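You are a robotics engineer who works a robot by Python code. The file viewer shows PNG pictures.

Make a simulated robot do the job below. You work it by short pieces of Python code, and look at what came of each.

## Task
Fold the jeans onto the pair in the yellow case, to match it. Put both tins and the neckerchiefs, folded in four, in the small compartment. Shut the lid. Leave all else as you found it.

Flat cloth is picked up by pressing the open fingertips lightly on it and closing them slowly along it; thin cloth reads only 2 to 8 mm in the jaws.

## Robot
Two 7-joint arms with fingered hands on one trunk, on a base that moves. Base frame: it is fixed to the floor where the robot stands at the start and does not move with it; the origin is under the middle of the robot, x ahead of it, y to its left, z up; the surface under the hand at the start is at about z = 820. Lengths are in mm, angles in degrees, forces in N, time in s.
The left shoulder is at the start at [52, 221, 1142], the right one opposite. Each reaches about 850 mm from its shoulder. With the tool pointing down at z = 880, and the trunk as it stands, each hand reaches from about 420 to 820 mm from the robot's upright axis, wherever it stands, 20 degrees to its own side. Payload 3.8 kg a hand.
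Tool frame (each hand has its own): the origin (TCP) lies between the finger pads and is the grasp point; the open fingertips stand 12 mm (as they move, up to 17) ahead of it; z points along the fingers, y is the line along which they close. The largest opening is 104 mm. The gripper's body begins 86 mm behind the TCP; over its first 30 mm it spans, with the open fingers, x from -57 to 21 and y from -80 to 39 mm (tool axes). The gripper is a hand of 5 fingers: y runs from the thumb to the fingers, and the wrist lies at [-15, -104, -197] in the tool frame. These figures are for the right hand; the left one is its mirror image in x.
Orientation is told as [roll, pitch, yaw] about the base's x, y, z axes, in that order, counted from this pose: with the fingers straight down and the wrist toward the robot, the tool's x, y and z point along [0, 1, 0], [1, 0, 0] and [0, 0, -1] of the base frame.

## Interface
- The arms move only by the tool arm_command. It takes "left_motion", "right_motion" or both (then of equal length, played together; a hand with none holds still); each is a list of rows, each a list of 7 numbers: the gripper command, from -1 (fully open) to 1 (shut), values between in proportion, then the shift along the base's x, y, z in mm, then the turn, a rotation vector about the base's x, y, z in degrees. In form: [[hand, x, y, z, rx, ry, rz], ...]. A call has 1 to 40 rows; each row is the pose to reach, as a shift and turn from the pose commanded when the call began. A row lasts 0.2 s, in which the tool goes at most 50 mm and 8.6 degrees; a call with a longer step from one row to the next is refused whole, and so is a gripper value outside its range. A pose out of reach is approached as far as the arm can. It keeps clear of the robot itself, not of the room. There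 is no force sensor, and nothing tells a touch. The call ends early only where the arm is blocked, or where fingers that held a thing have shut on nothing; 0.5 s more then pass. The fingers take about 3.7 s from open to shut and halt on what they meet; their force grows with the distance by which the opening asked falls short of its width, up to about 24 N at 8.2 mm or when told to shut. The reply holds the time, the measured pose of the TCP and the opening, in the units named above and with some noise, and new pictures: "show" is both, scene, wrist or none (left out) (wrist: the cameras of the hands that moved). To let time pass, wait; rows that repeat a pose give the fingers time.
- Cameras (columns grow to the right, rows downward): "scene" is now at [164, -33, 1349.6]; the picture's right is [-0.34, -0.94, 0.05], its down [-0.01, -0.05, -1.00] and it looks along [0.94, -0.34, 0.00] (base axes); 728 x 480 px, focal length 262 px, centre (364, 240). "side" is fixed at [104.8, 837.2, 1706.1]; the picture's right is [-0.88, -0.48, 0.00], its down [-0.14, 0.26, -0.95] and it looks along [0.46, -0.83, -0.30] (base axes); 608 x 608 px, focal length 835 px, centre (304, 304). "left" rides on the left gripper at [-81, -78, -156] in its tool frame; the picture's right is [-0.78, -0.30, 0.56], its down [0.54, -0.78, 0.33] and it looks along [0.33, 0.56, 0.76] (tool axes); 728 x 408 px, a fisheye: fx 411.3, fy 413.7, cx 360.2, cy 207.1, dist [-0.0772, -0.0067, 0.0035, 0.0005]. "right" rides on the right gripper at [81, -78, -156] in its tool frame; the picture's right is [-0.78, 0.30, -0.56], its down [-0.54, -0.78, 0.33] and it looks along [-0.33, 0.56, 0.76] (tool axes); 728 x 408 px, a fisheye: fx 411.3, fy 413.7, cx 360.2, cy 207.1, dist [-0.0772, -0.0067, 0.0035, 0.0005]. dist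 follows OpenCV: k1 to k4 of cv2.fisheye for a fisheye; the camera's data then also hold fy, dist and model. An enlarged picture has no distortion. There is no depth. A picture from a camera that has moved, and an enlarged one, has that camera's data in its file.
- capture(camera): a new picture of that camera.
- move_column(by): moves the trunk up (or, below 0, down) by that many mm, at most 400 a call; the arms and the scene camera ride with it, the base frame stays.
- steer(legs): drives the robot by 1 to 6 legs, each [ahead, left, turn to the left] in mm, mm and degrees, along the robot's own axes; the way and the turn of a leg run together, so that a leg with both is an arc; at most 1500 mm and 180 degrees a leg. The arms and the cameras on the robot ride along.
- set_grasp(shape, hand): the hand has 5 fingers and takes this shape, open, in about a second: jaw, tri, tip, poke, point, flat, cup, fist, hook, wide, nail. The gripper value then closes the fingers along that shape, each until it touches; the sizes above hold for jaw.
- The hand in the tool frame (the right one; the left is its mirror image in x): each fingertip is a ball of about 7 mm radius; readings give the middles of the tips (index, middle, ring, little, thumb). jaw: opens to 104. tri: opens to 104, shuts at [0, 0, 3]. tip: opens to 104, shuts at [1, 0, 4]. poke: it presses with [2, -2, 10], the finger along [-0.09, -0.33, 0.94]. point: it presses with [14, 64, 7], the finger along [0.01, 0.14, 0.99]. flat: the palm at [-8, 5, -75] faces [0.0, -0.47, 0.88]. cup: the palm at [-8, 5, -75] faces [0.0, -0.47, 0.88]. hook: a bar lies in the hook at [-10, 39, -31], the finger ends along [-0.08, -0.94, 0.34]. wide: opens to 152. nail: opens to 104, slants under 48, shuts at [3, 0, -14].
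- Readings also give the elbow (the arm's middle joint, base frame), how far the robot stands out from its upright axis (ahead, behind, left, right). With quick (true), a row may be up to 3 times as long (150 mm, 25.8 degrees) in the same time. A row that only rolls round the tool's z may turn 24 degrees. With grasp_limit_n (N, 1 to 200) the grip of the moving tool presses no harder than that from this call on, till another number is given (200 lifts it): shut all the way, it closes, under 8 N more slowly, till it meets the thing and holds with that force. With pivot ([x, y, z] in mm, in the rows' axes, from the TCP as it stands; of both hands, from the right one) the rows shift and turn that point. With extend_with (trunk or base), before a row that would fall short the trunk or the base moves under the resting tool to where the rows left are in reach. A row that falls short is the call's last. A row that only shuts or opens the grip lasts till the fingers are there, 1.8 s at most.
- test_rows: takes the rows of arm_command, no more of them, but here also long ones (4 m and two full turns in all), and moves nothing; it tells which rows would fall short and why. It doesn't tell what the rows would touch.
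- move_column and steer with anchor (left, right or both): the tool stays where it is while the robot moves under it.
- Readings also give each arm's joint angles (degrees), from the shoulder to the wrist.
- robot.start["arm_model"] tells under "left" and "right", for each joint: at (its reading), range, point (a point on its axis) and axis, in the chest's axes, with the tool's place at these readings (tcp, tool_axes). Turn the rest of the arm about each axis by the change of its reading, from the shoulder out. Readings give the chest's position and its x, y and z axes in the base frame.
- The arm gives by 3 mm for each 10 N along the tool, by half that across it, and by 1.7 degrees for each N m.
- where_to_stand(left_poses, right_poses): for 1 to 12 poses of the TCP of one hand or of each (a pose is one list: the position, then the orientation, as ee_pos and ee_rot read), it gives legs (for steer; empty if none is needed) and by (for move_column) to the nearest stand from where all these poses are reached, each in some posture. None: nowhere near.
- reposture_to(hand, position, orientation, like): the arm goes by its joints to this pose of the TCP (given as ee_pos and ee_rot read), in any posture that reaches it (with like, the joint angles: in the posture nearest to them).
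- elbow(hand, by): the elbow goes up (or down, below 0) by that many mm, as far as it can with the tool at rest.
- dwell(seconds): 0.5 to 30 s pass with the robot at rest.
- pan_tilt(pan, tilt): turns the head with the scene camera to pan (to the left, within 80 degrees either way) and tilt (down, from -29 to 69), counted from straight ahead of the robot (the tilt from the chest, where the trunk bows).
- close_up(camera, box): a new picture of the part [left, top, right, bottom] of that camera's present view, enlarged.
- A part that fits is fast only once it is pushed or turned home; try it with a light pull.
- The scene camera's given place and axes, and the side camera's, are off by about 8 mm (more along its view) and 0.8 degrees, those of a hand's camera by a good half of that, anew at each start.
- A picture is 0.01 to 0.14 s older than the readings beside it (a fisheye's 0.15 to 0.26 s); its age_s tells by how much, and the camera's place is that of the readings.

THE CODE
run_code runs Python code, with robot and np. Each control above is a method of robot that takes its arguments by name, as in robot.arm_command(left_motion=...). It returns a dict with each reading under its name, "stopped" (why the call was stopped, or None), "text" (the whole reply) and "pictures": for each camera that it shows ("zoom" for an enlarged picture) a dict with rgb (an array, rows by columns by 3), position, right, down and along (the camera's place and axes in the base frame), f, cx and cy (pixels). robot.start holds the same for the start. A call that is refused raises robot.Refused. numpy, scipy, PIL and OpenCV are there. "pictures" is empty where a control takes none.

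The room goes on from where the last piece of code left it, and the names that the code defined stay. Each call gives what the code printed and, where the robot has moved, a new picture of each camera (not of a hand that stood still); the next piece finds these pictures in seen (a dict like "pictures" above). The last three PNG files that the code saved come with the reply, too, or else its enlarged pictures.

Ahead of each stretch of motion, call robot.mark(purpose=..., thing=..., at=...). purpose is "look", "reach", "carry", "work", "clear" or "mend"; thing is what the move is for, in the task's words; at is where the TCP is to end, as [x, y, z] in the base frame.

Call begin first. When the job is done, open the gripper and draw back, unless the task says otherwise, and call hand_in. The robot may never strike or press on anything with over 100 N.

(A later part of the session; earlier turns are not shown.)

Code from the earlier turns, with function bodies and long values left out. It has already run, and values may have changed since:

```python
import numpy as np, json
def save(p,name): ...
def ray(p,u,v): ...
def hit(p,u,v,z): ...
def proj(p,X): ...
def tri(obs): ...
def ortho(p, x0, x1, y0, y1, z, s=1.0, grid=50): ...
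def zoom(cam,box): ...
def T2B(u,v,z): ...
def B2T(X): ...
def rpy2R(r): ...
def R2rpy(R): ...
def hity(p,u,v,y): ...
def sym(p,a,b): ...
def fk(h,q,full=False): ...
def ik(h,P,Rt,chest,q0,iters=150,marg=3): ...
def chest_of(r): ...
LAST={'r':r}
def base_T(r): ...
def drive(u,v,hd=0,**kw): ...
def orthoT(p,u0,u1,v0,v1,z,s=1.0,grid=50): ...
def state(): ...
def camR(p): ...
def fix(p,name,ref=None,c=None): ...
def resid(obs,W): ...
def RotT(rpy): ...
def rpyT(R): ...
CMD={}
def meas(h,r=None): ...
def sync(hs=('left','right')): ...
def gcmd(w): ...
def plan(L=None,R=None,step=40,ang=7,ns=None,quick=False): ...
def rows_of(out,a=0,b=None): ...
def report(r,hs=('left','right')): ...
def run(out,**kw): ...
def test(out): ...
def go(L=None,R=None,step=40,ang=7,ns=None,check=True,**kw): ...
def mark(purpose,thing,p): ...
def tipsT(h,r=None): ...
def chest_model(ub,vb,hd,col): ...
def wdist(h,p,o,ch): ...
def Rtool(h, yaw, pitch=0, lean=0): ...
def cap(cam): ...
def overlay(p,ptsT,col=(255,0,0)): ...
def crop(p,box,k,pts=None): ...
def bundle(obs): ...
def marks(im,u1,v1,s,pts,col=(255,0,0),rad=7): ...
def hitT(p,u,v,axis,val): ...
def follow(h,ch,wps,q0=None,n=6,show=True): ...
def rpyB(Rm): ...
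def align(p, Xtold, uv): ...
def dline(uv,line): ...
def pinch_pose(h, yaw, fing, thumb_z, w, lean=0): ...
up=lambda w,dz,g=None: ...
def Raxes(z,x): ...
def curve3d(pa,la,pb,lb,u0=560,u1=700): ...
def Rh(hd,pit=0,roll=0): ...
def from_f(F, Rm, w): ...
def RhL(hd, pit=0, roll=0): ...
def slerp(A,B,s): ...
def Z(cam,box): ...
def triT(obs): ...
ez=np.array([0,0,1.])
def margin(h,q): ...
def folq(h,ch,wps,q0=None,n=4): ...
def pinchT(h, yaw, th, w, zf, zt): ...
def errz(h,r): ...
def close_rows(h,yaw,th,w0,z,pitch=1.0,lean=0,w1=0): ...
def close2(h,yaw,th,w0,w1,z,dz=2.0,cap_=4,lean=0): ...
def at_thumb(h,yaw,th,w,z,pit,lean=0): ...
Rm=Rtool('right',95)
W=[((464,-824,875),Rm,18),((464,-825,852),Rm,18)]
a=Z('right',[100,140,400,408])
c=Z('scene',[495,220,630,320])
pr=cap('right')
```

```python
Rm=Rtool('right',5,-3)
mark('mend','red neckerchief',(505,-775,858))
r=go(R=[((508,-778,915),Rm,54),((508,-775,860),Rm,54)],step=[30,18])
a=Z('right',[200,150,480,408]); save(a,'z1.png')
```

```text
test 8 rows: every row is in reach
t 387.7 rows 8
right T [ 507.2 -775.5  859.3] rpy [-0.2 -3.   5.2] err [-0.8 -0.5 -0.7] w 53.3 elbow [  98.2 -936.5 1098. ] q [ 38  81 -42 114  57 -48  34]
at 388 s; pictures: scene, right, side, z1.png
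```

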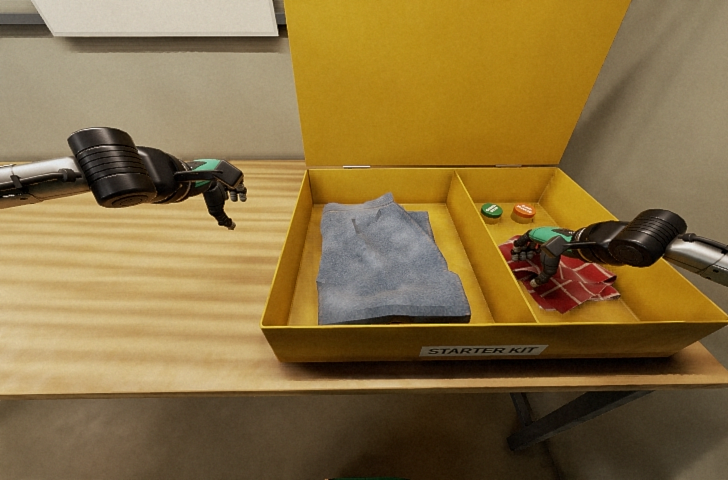

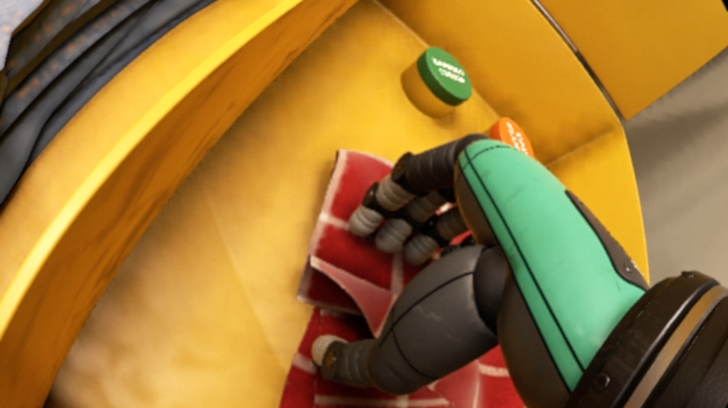

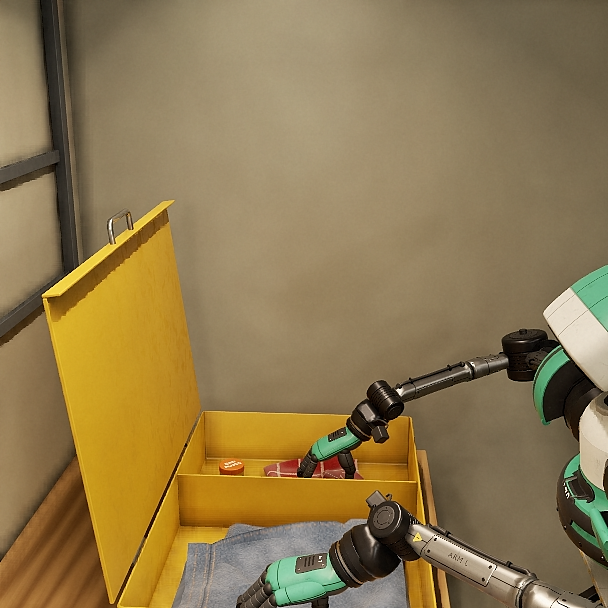

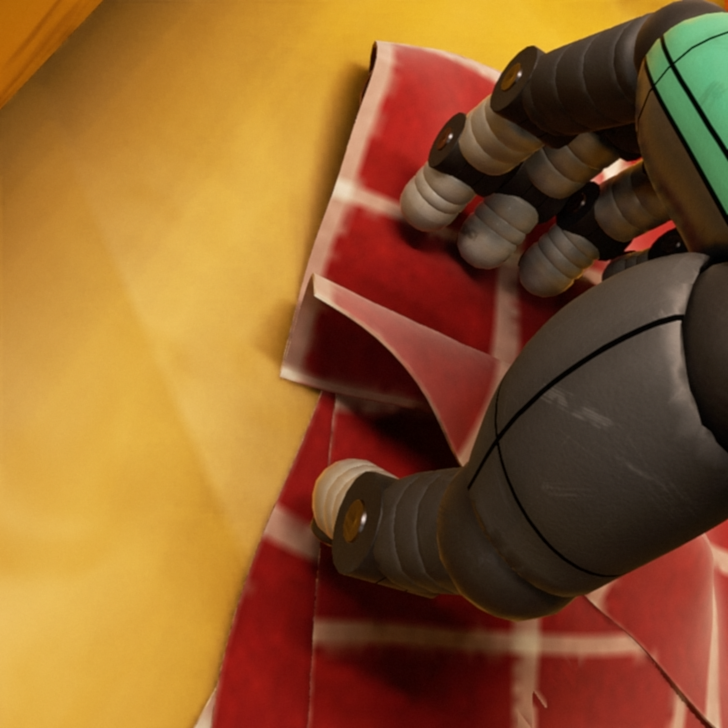

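```python
r=go(R=[((507,-775,861),Rm,0),(None,None,0)],ns=[9,2],check=False,grasp_limit_n=12); print(r['right_fingertips'])
r=go(R=[((475,-780,872),Rm,0),((440,-790,868),Rm,0)],step=12)
a=Z('right',[200,100,500,408]); save(a,'z1.png')
c=Z('scene',[495,220,630,330]); save(c,'z3.png')
```

```text
t 391.7 rows 11
right T [ 506.8 -775.2  861.2] rpy [-0.3 -3.   5.2] err [-0.2 -0.2  0.2] w 9.6 elbow [  98.2 -937.2 1099. ] q [ 38  82 -42 114  57 -48  34]
[[5.9, 10.3, 2.9], [-10.9, 12.9, 2.4], [-28.1, 8.0, -0.3], [-42.9, 10.1, -11.1], [1.0, -3.2, 0.3]]
test 7 rows: every row is in reach
t 393.4 rows 7
right T [ 439.5 -790.1  867.9] rpy [-0.3 -3.   5.1] err [-0.5 -0.1 -0.1] w 8.1 elbow [  50.  -941.3 1185.2] q [ 34 102 -46 127  57 -34  44]
at 394 s; pictures: scene, right, side, z1.png, z3.png
```

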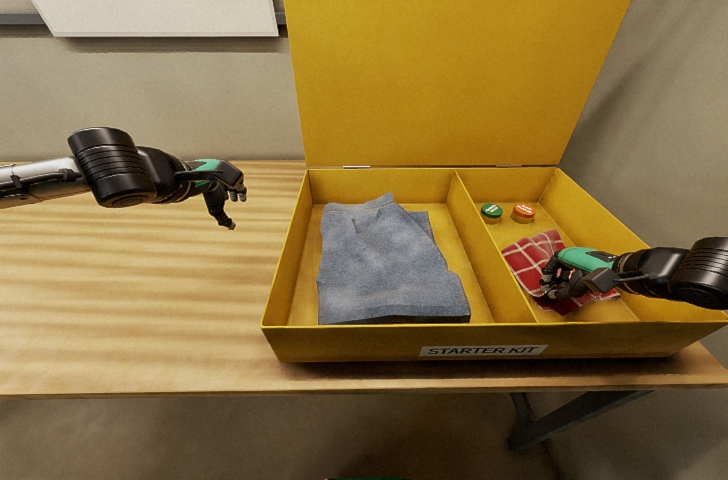

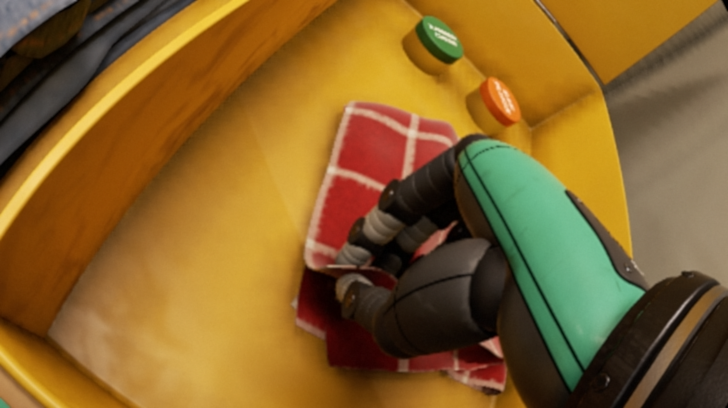

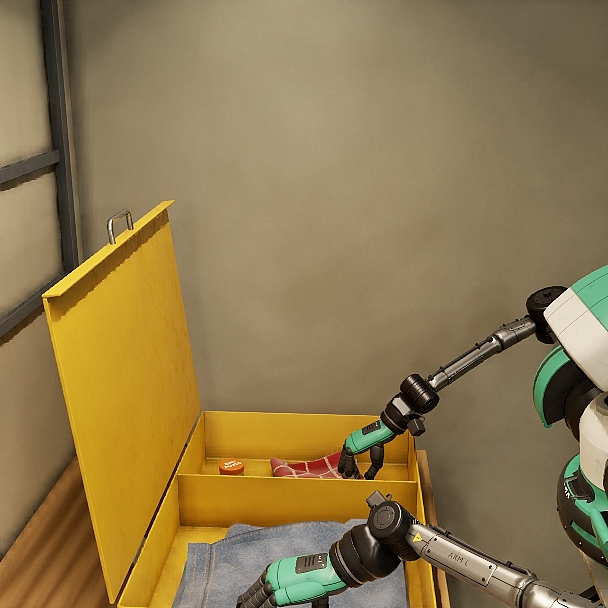

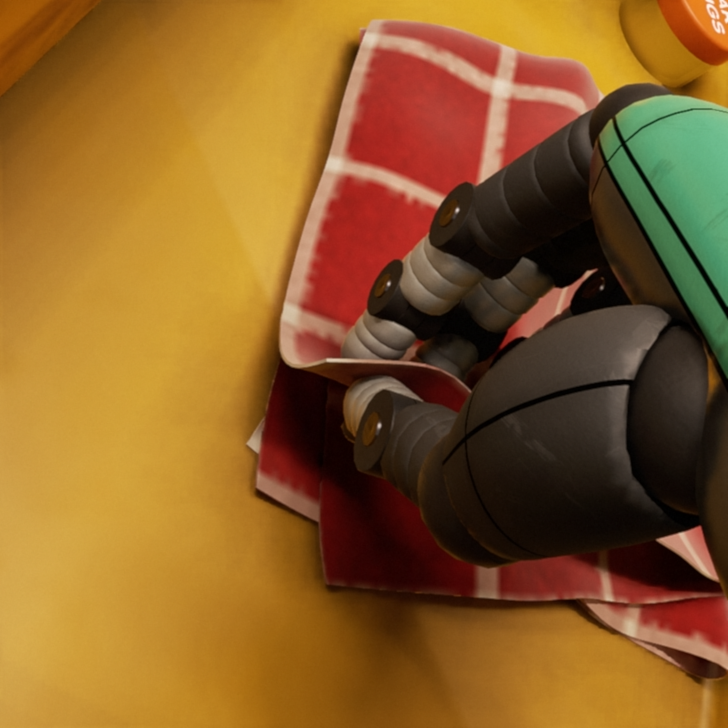

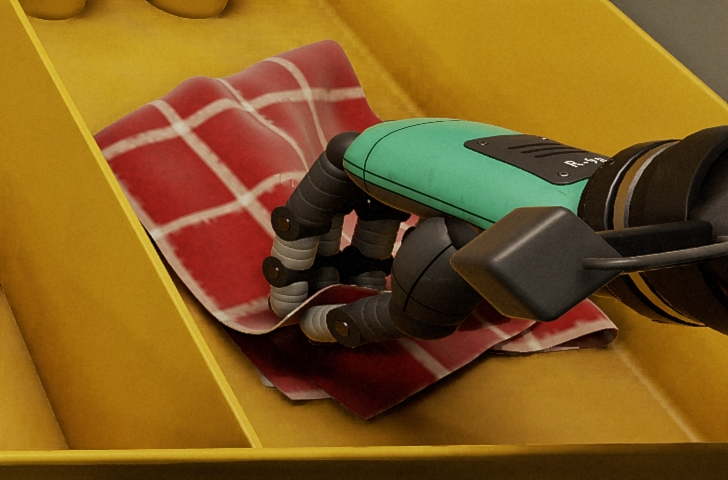

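```python
W=[((438,-790,866),Rm,18),((416,-790,880),Rtool('right',5,0),22),((430,-790,940),Rtool('right',5,0),30),((500,-800,1020),Rtool('right',5,-5),45)]
mark('clear','red neckerchief',W[-1][0])
r=go(R=W,step=30,ns=[3,2,2,4])
a=Z('right',[150,140,450,408]); save(a,'z1.png')
c=Z('scene',[495,220,630,330]); save(c,'z3.png')
```

```text
test 11 rows: every row is in reach
t 396.2 rows 11
right T [ 499.6 -800.7 1020. ] rpy [ 0.1 -4.9  4.8] err [-0.4 -0.7  0. ] w 45.0 elbow [  78.1 -942.3 1144.9] q [ 38  89 -18 116  78 -62  24]
at 396 s; pictures: scene, right, side, z1.png, z3.png
```

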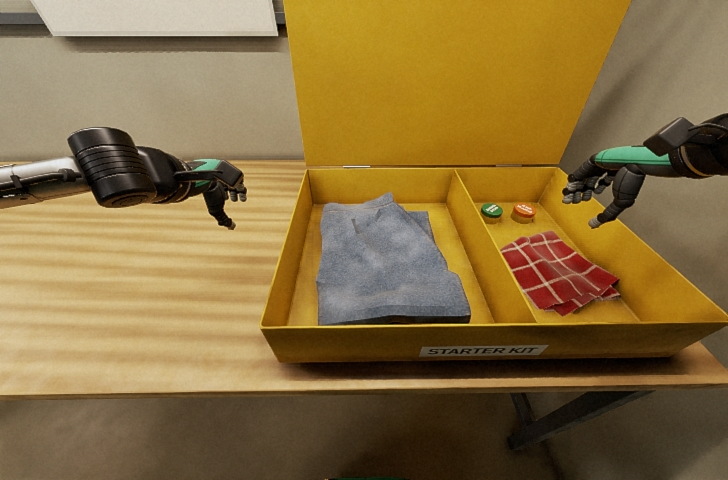

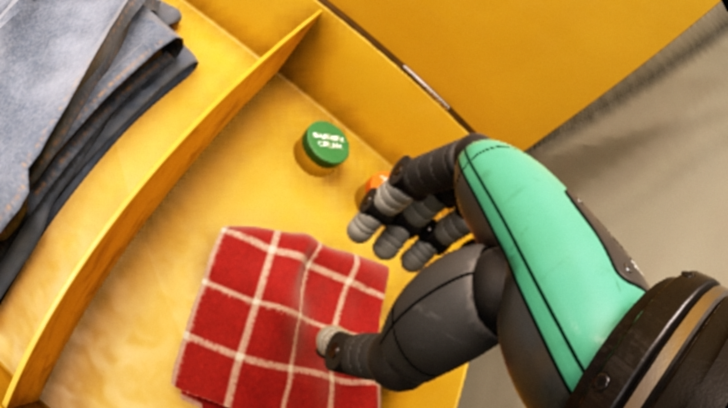

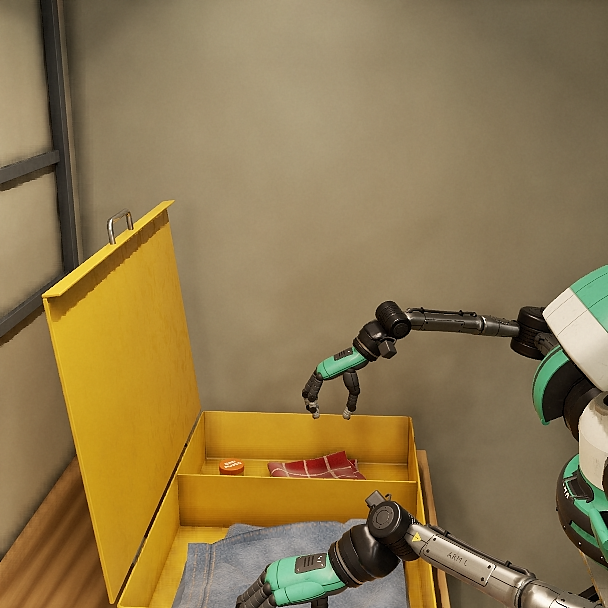

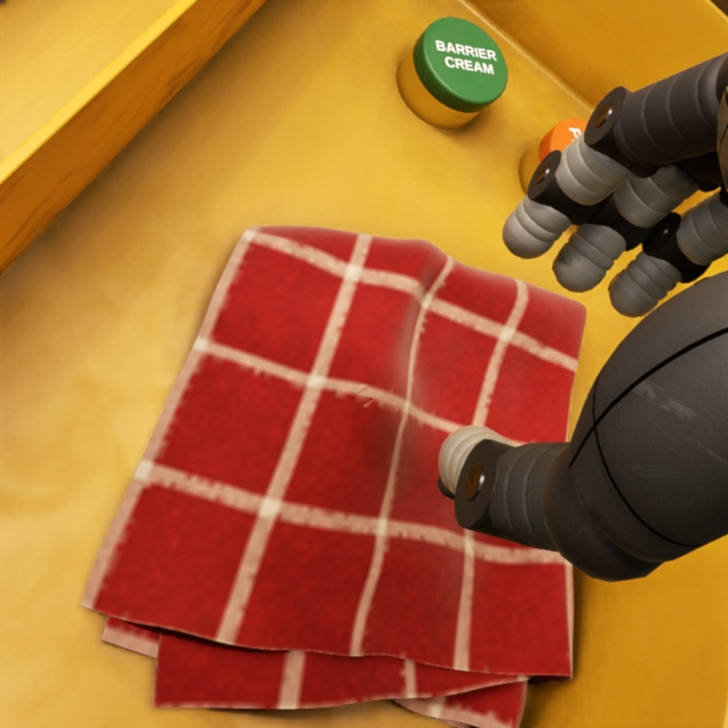

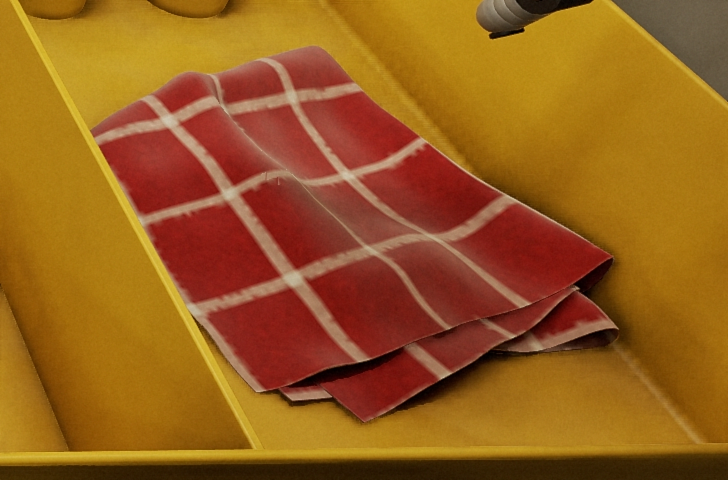

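```python
c=Z('scene',[290,170,500,340]); save(c,'z3.png')
d_=Z('side',[160,490,440,608]); save(d_,'z2.png')
a=Z('right',[0,0,260,320]); save(a,'z1.png')
```

```text
at 396 s; pictures: z3.png, z2.png, z1.png
```

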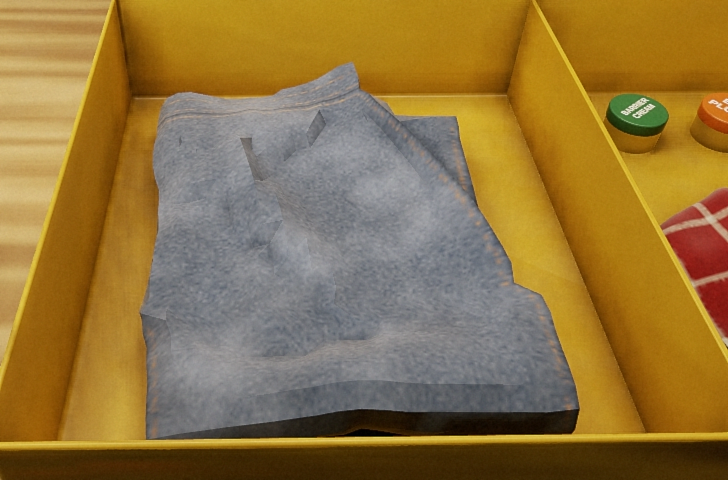

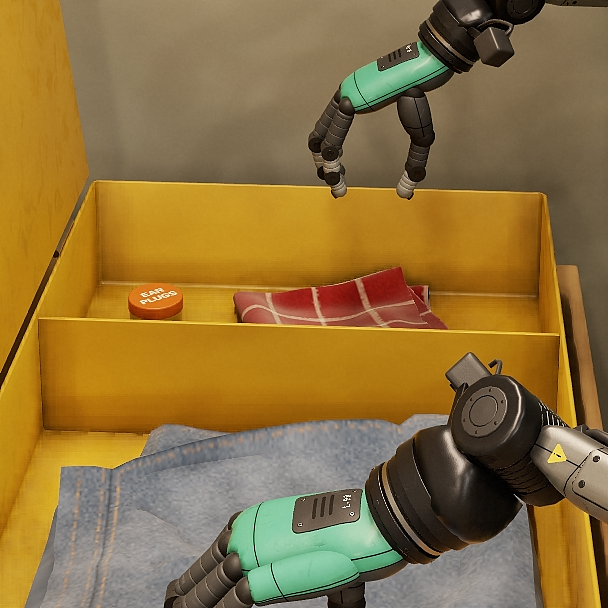

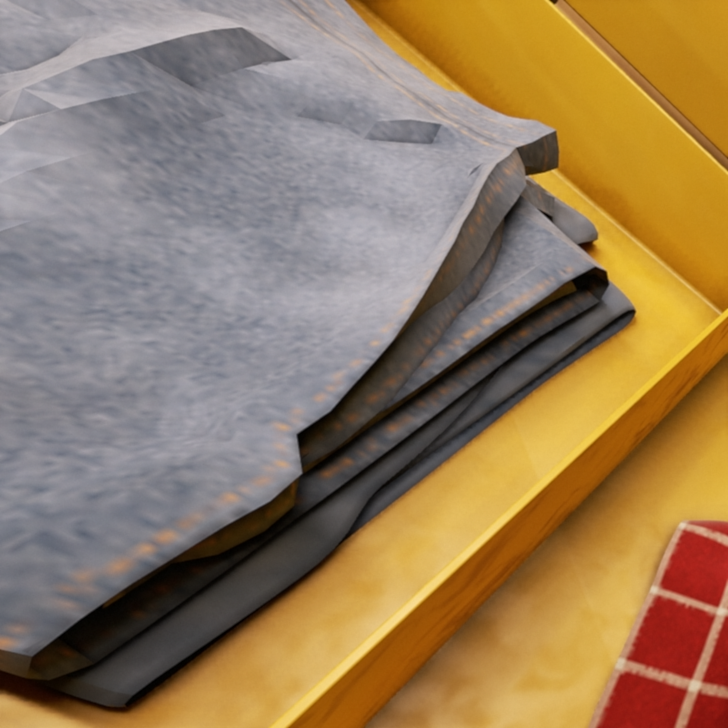

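```python
mark('reach','green neckerchief',(590,990,986))
drive(40,760,0); sync(); report(state())
```

```text
base T [ 35.2 738.9   0.3] stopped None
left T [579.4 986.1 986.4] rpy [ -0.2 -14.8   0.7] err [0. 0. 0.] w 49.0 elbow [ 194.1 1230.1 1184.2] q [ 125   71 -118  124   49  -55   68]
right T [ 540.8  374.7 1019.1] rpy [ 0.  -5.   5.5] err [0. 0. 0.] w 45.0 elbow [ 121.6  227.9 1145. ] q [ 38  89 -18 116  78 -62  24]
at 403 s; pictures: scene, right, left, side
```

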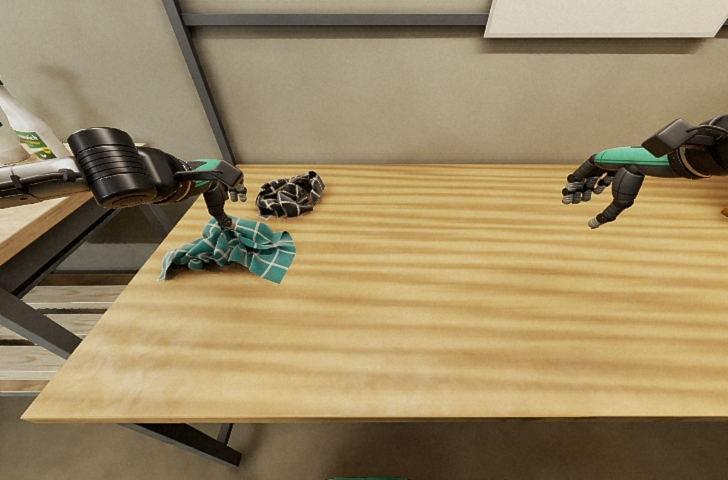

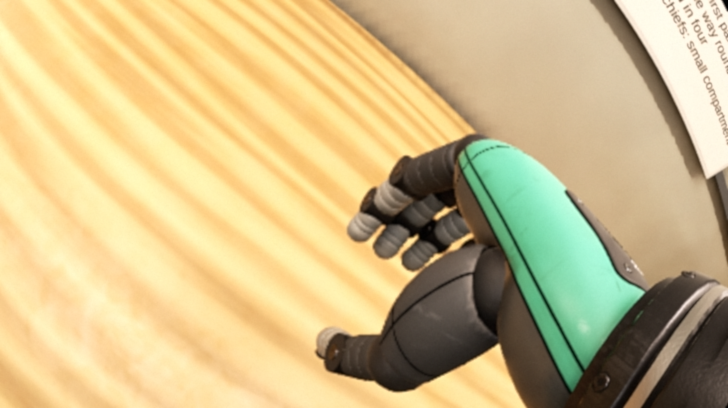

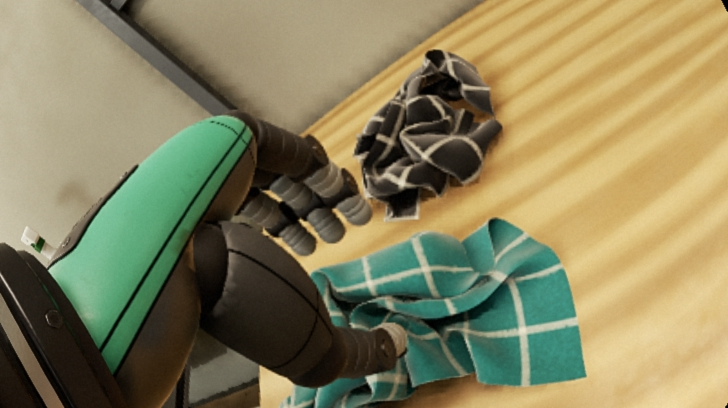

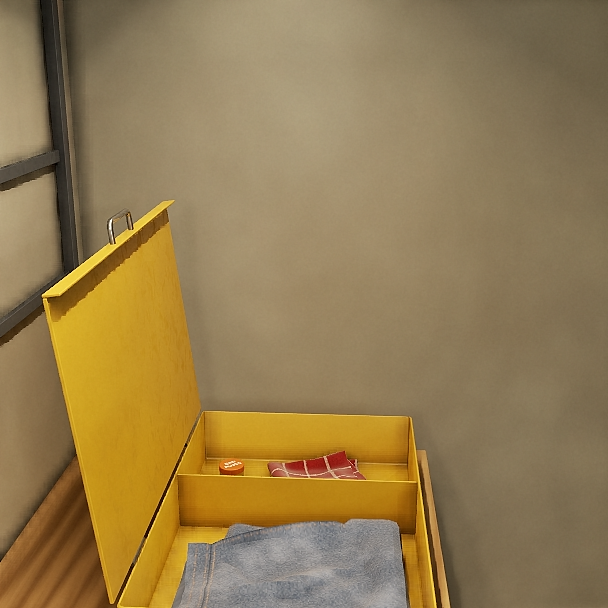

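```python
c=Z('scene',[150,205,310,295]); save(c,'z3.png')
a=Z('left',[270,190,600,408]); save(a,'z1.png')
c2=Z('scene',[150,235,230,290]); save(c2,'z2.png')
```

```text
at 403 s; pictures: z3.png, z1.png, z2.png
```

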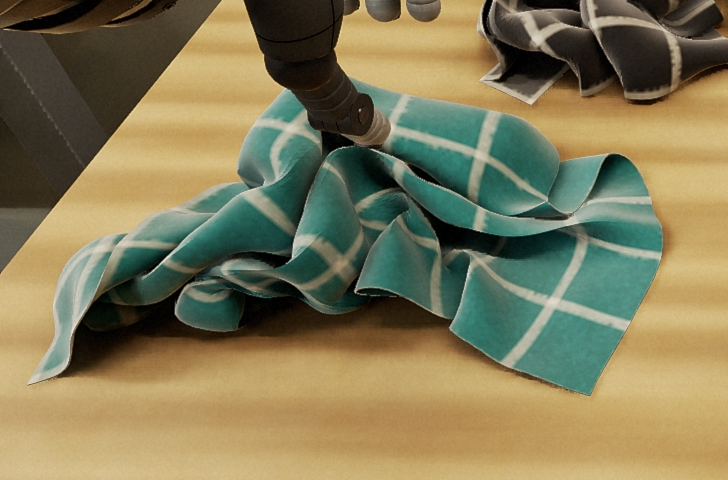

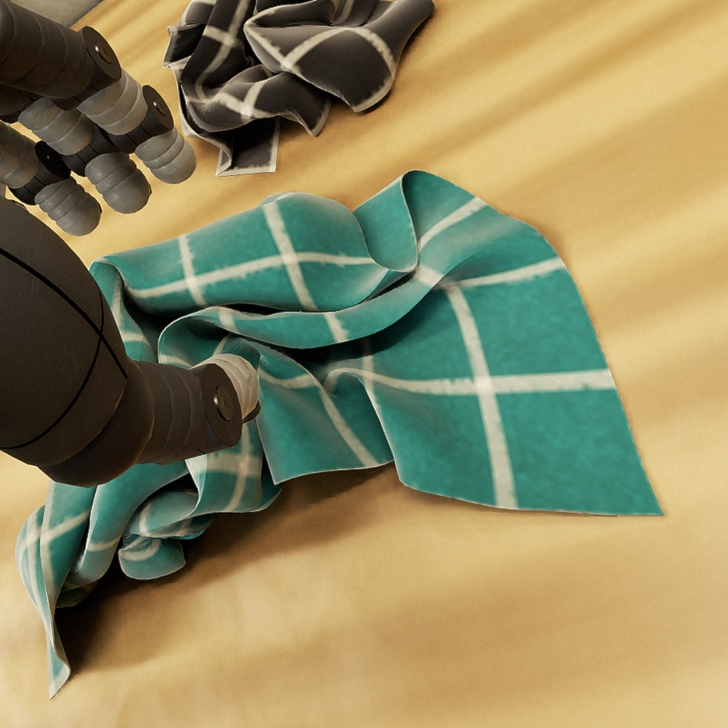

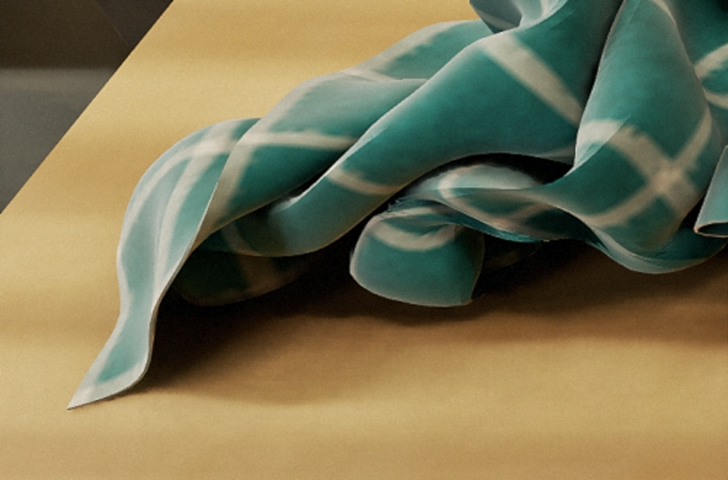

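```python
for nm,u1,u2 in [('P',(663,515),(590,395)),('re',(612,378),(628,325)),('ne',(506,508),(508,367)),('x',(485,385),(553,302)),('Q',(52,697),(28,384))]:
    print(nm,triT([(a,*u1),(c,*u2)]),B2T(hit(a,*u1,821)).round(),B2T(hit(c,*u2,821)).round())
ch=chest_of(state())
for yaw in (-105,-130,-150):
    print(yaw); follow('left',ch,[((570,960,900),Rtool('left',yaw)),((565,950,833),Rtool('left',yaw)),((600,1000,1100),Rtool('left',yaw/2,-20)),((600,850,1430),Rtool('left',8,-45))])
```

```text
P (array([531.3, 925.7, 824. ]), array([0.8, 0.8])) [532. 927. 821.] [534. 926. 821.]
re (array([574.8, 916.6, 824.4]), array([0.7, 0.7])) [576. 917. 821.] [578. 917. 821.]
ne (array([547.8, 969.7, 824.7]), array([0.9, 0.9])) [549. 971. 821.] [551. 971. 821.]
x (array([589.5, 957.7, 825.7]), array([0.4, 0.4])) [591. 959. 821.] [594. 960. 821.]
Q (array([ 540. , 1200.1,  821.4]), array([1.1, 1.1])) [ 540. 1199.  821.] [ 541. 1202.  821.]
-105
   (570, 960, 900) e0 [ 105   46 -109   71  137  -76  -91] elbow [ 303. 1155. 1159.]
   (565, 950, 833) e0 [  98   44 -110   70  136  -70  -95] elbow [ 310. 1148. 1132.]
   (600, 1000, 1100) e0 [ 125   70 -106   91  134  -52  -42] elbow [ 198. 1226. 1193.]
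   (600, 850, 1430) e0 [ 162   31 -108   90   69  -70   68] elbow [ 210. 1086. 1376.]
-130
   (570, 960, 900) e0 [ 103   36 -108   58  136  -93 -113] elbow [ 335. 1112. 1154.]
   (565, 950, 833) e0 [  97   34 -110   57  135  -87 -116] elbow [ 340. 1104. 1125.]
   (600, 1000, 1100) e0 [ 121   65 -103   81  144  -63  -58] elbow [ 224. 1213. 1195.]
   (600, 850, 1430) e0 [ 165   30 -112   90   71  -68   69] elbow [ 200. 1082. 1383.]
-150
   (570, 960, 900) e0 [ 102   28 -109   50  132 -104 -130] elbow [ 353. 1077. 1152.]
   (565, 950, 833) e0 [  96   26 -111   48  131  -98 -133] elbow [ 356. 1068. 1121.]
   (600, 1000, 1100) e0 [ 118   59 -102   71  150  -73  -68] elbow [ 248. 1198. 1197.]
   (600, 850, 1430) e0 [ 167   29 -115   90   73  -66   70] elbow [ 193. 1079. 1388.]
at 403 s; pictures: none, as the robot has not moved
```

```python
TH=np.array([586,955.5,0.])
wp=at_thumb('left',-151,TH,64,858,0)
mark('reach','green neckerchief',wp[0])
r=go(L=[((570,965,935),Rtool('left',-100,-4),64),wp],step=30,ang=8.4)
pl=cap('left'); save(marks(orthoT(pl,470,670,860,1060,823,3,25),670,1060,3,tipsT('left')),'o.png')
```

```text
test 20 rows: every row is in reach
t 407.2 rows 20
left T [551.7 937.1 858. ] rpy [  -0.3   -0.1 -151.1] err [-0.1  0.5  0. ] w 62.3 elbow [ 350.7 1083.3 1133.9] q [  99   30 -108   57  130  -98 -128]
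at 407 s; pictures: scene, left, side, o.png
```

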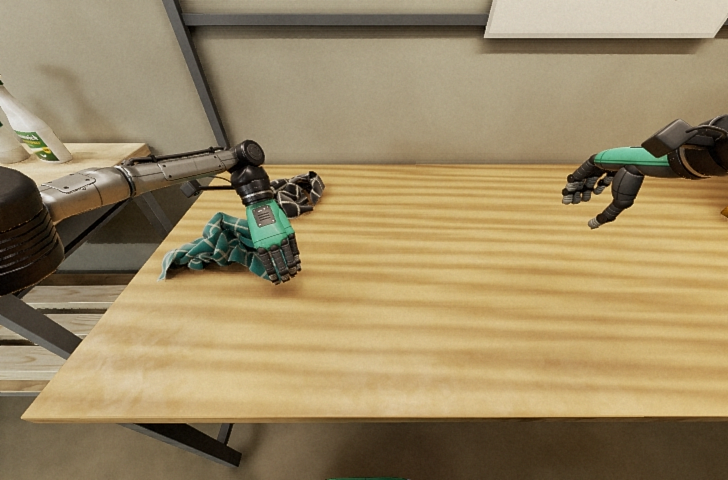

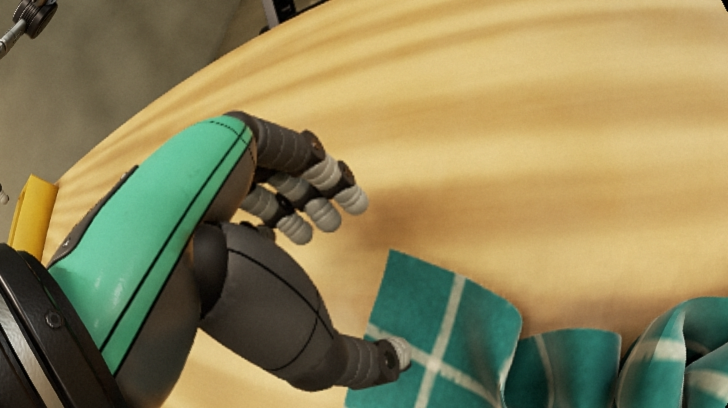

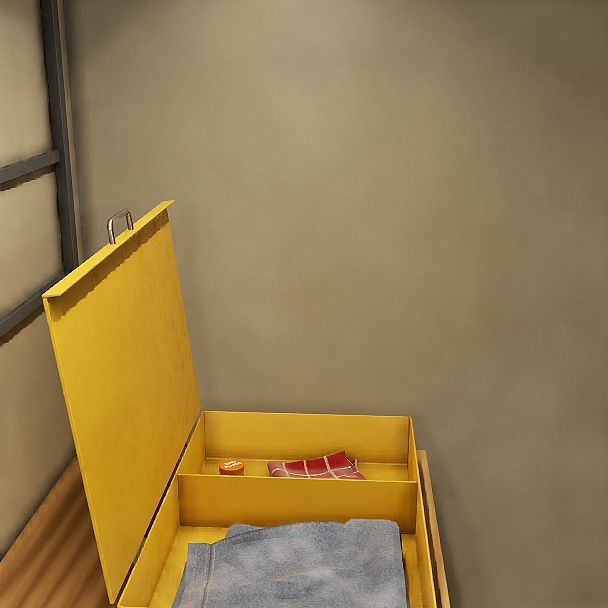

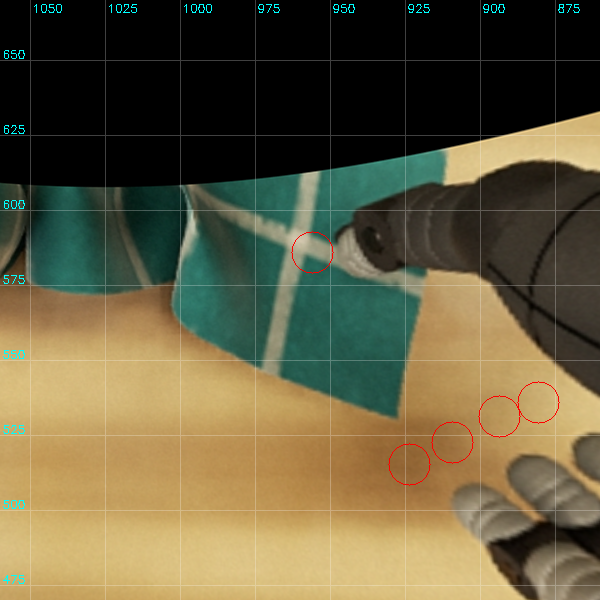

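```python
TH=np.array([585,958,0.])
r=go(L=[at_thumb('left',-151,TH,64,840,-0.3),at_thumb('left',-151,TH,64,831.5,-0.3)],ns=[2,2],check=False); print(r['left_fingertips']); print(tipsT('left').round(1))
```

```text
t 408.4 rows 4
left T [550.6 939.5 833.4] rpy [  -0.2   -0.1 -150.9] err [-0.2  0.4  1.9] w 62.3 elbow [ 350.8 1081.  1121.1] q [  96   29 -108   55  128  -96 -129]
[[-5.8, 38.4, 3.8], [10.3, 38.7, 3.2], [28.2, 38.9, -0.2], [41.9, 41.4, -12.3], [-0.2, -39.7, 2.9]]
[[514.3 925.9 829.7]
 [521.8 911.7 830.2]
 [530.4 896.  833.6]
 [534.9 882.7 845.6]
 [585.2 959.  830.4]]
at 408 s; pictures: scene, left, side
```

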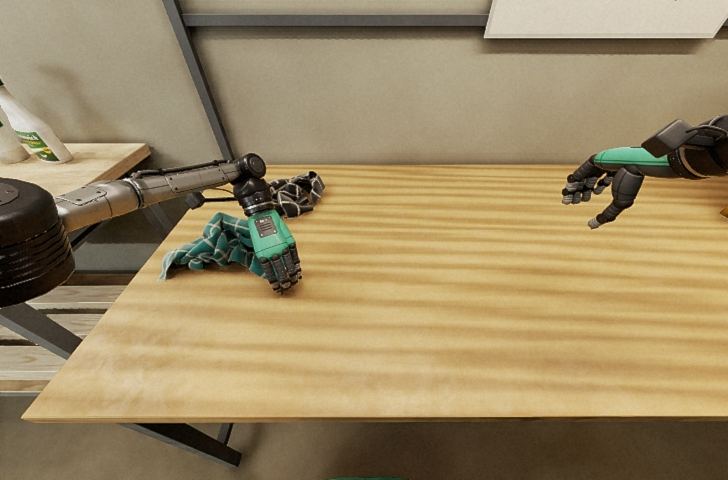

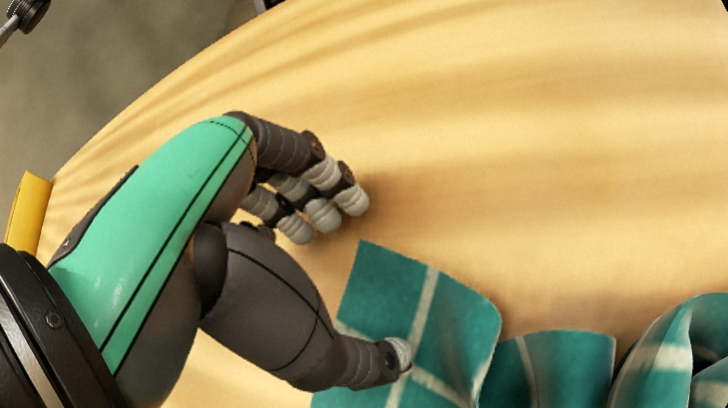

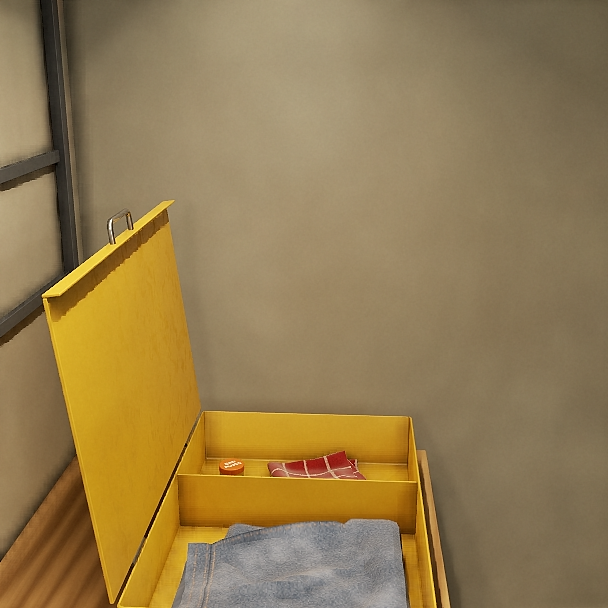

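```python
W=[at_thumb('left',-151,TH,w,830.3,-0.3) for w in (64,58,53,47,42,36,31,25,20,14,9,4,0,0,0,0)]
mark('work','green neckerchief',W[-1][0])
r=go(L=W,ns=[1]*len(W),check=False,grasp_limit_n=15); print(r['left_fingertips'])
p=B2T(CMD['left'][0])
r=go(L=[(tuple(p+ez*50+np.array([5,5,0])),None,0)],step=14,check=False); print(r['left_fingertips'])
a=Z('left',[260,190,520,408]); save(a,'z1.png')
```

```text
t 412.1 rows 16
left T [579.4 954.7 834.5] rpy [   0.1    0.  -150.9] err [0.5 0.1 4.2] w 0.0 elbow [ 363.4 1046.6 1110. ] q [  94   22 -107   38  127 -102 -137]
[[-6.3, 3.6, 4.2], [10.9, 2.2, 5.5], [27.8, 0.3, 0.1], [42.1, 1.4, -12.7], [-0.9, -5.5, 4.3]]
t 413.5 rows 4
left T [584.  960.6 880.3] rpy [   0.    -0.2 -150.9] err [0.1 1.  0. ] w 0.0 elbow [ 362.2 1051.4 1133.8] q [  98   23 -108   39  129 -106 -135]
[[-8.1, 5.4, 5.1], [10.8, -3.1, 2.2], [27.8, 0.3, 0.1], [42.1, 1.4, -12.7], [0.4, -1.0, 2.2]]
at 414 s; pictures: scene, left, side, z1.png
```

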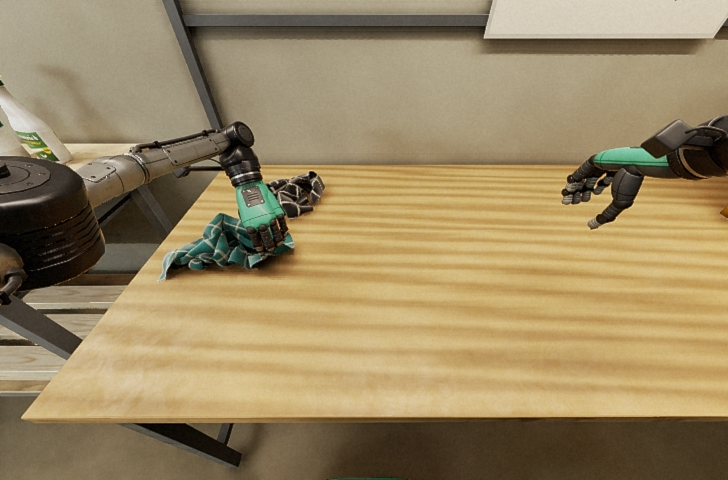

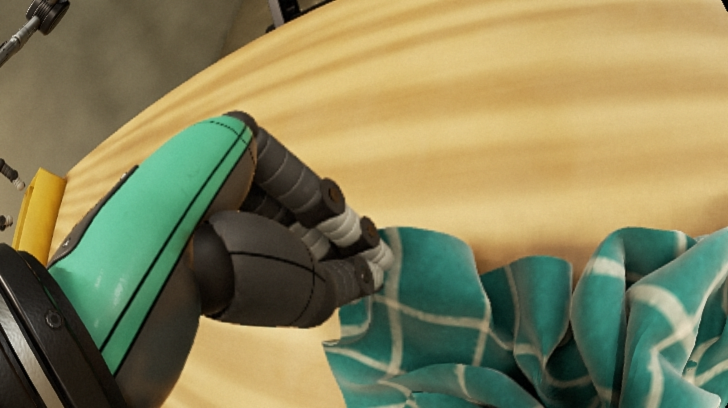

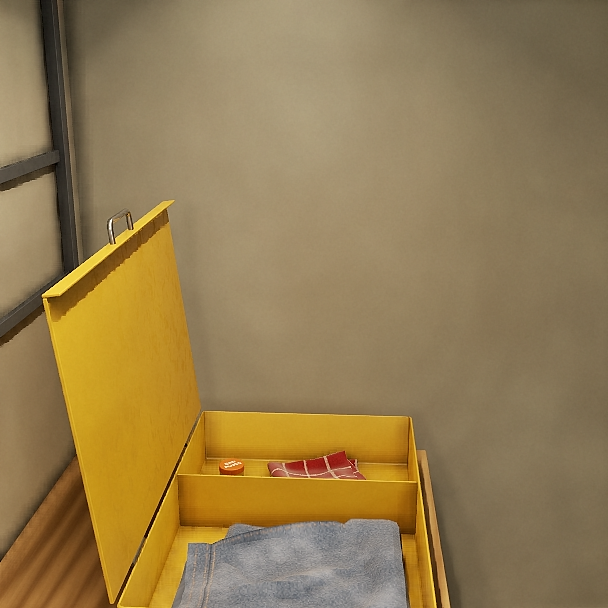

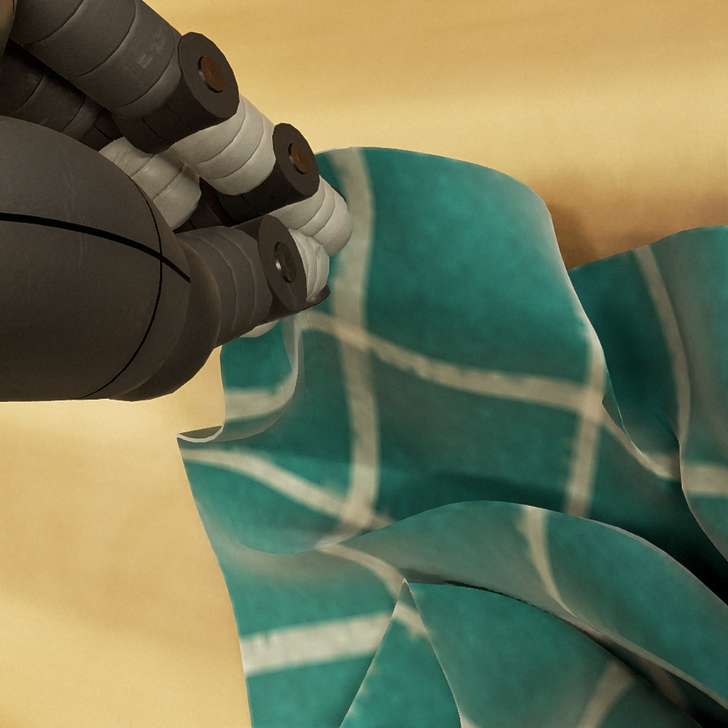

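```python
c=Z('scene',[235,215,310,285]); save(c,'z3.png')
r=state(); print(r['left_fingertips'])
```

```text
[[-8.1, 5.4, 5.1], [10.8, -3.1, 2.2], [27.8, 0.3, 0.1], [42.1, 1.4, -12.7], [0.4, -1.0, 2.2]]
at 414 s; pictures: z3.png
```

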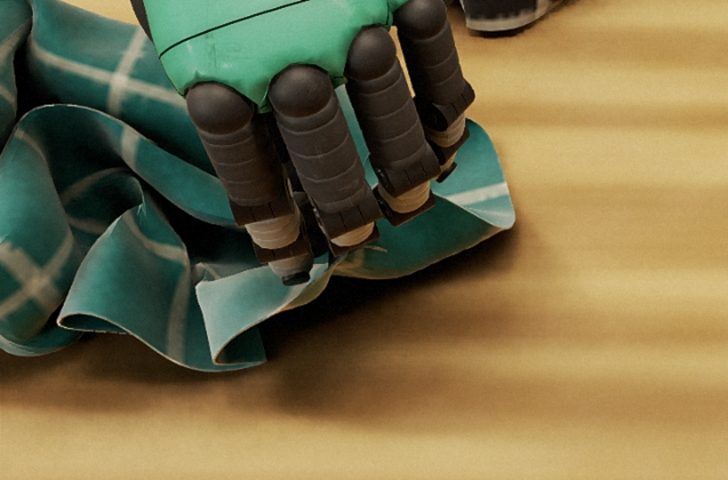

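```python
W=[((600,985,1000),Rtool('left',-115,-5),0),((610,990,1200),Rtool('left',-55,-25),0),((600,870,1430),Rtool('left',-5,-45),0)]
mark('work','green neckerchief',W[-1][0])
r=go(L=W,step=24,ang=7); print(r['left_fingertips'])
LAST['r']=robot.pan_tilt(pan=10,tilt=12)
a=Z('left',[260,190,520,408]); save(a,'z1.png')
c=Z('scene',[270,20,430,400]); save(c,'z3.png')
```

```text
test 26 rows: every row is in reach
t 419.3 rows 26
left T [ 599.3  871.  1430.1] rpy [ -0.6 -45.   -4.7] err [-0.7  1.   0.1] w 0.0 elbow [ 226.4 1138.1 1329.1] q [151  42 -95  93  69 -63  55]
[[-8.1, 5.4, 5.1], [10.4, -2.8, 2.9], [27.8, 0.3, 0.1], [42.1, 1.4, -12.7], [0.3, 0.6, 1.7]]
at 422 s; pictures: scene, left, side, z1.png, z3.png
```

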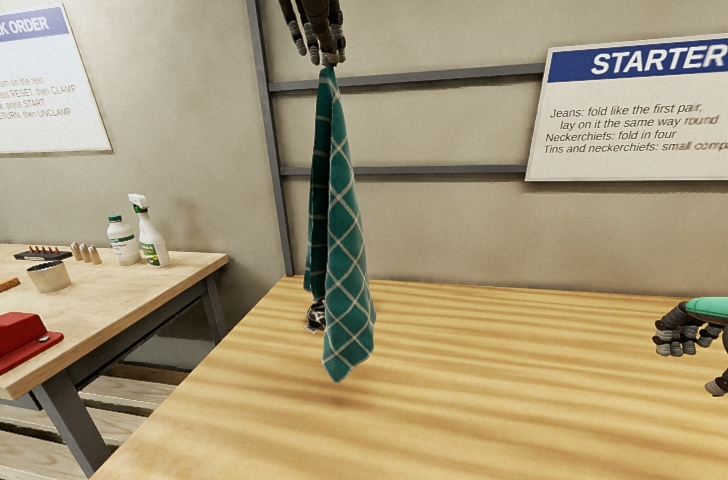

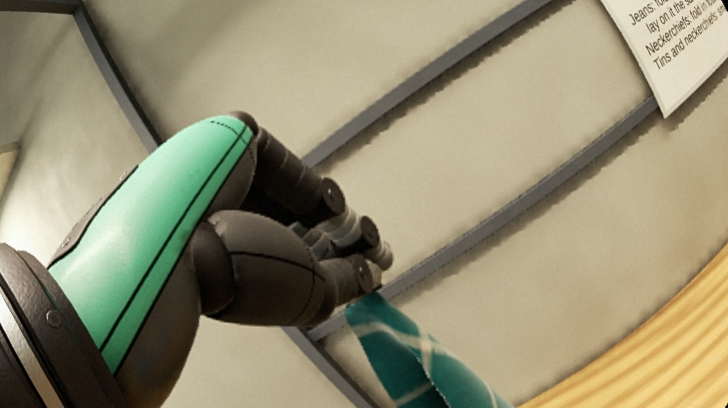

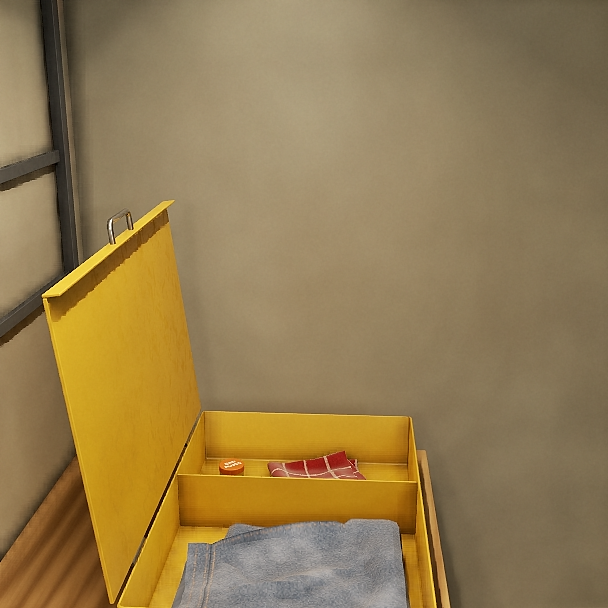

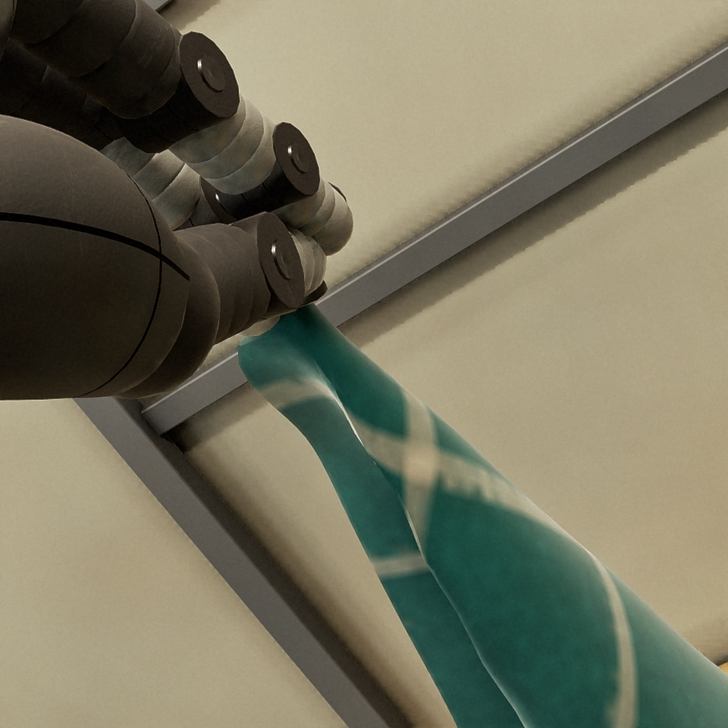

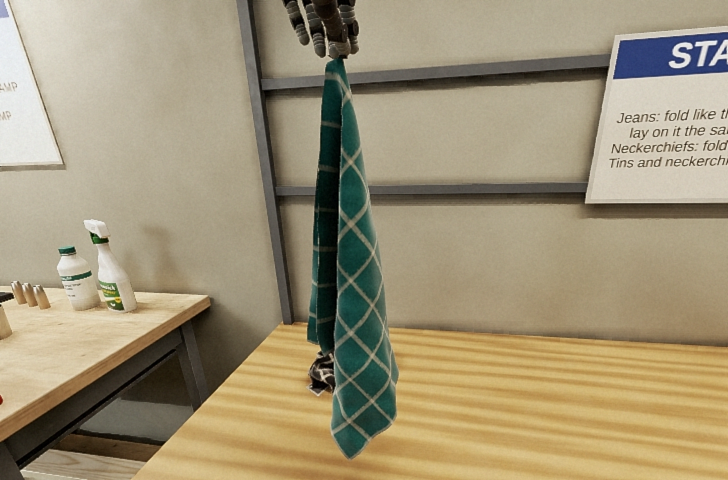

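```python
c1=Z('scene',[295,45,365,175]); save(c1,'z1.png')
c2=Z('scene',[285,160,385,320]); save(c2,'z2.png')
c3=Z('scene',[285,260,385,390]); save(c3,'z3.png')
```

```text
at 424 s; pictures: z1.png, z2.png, z3.png
```

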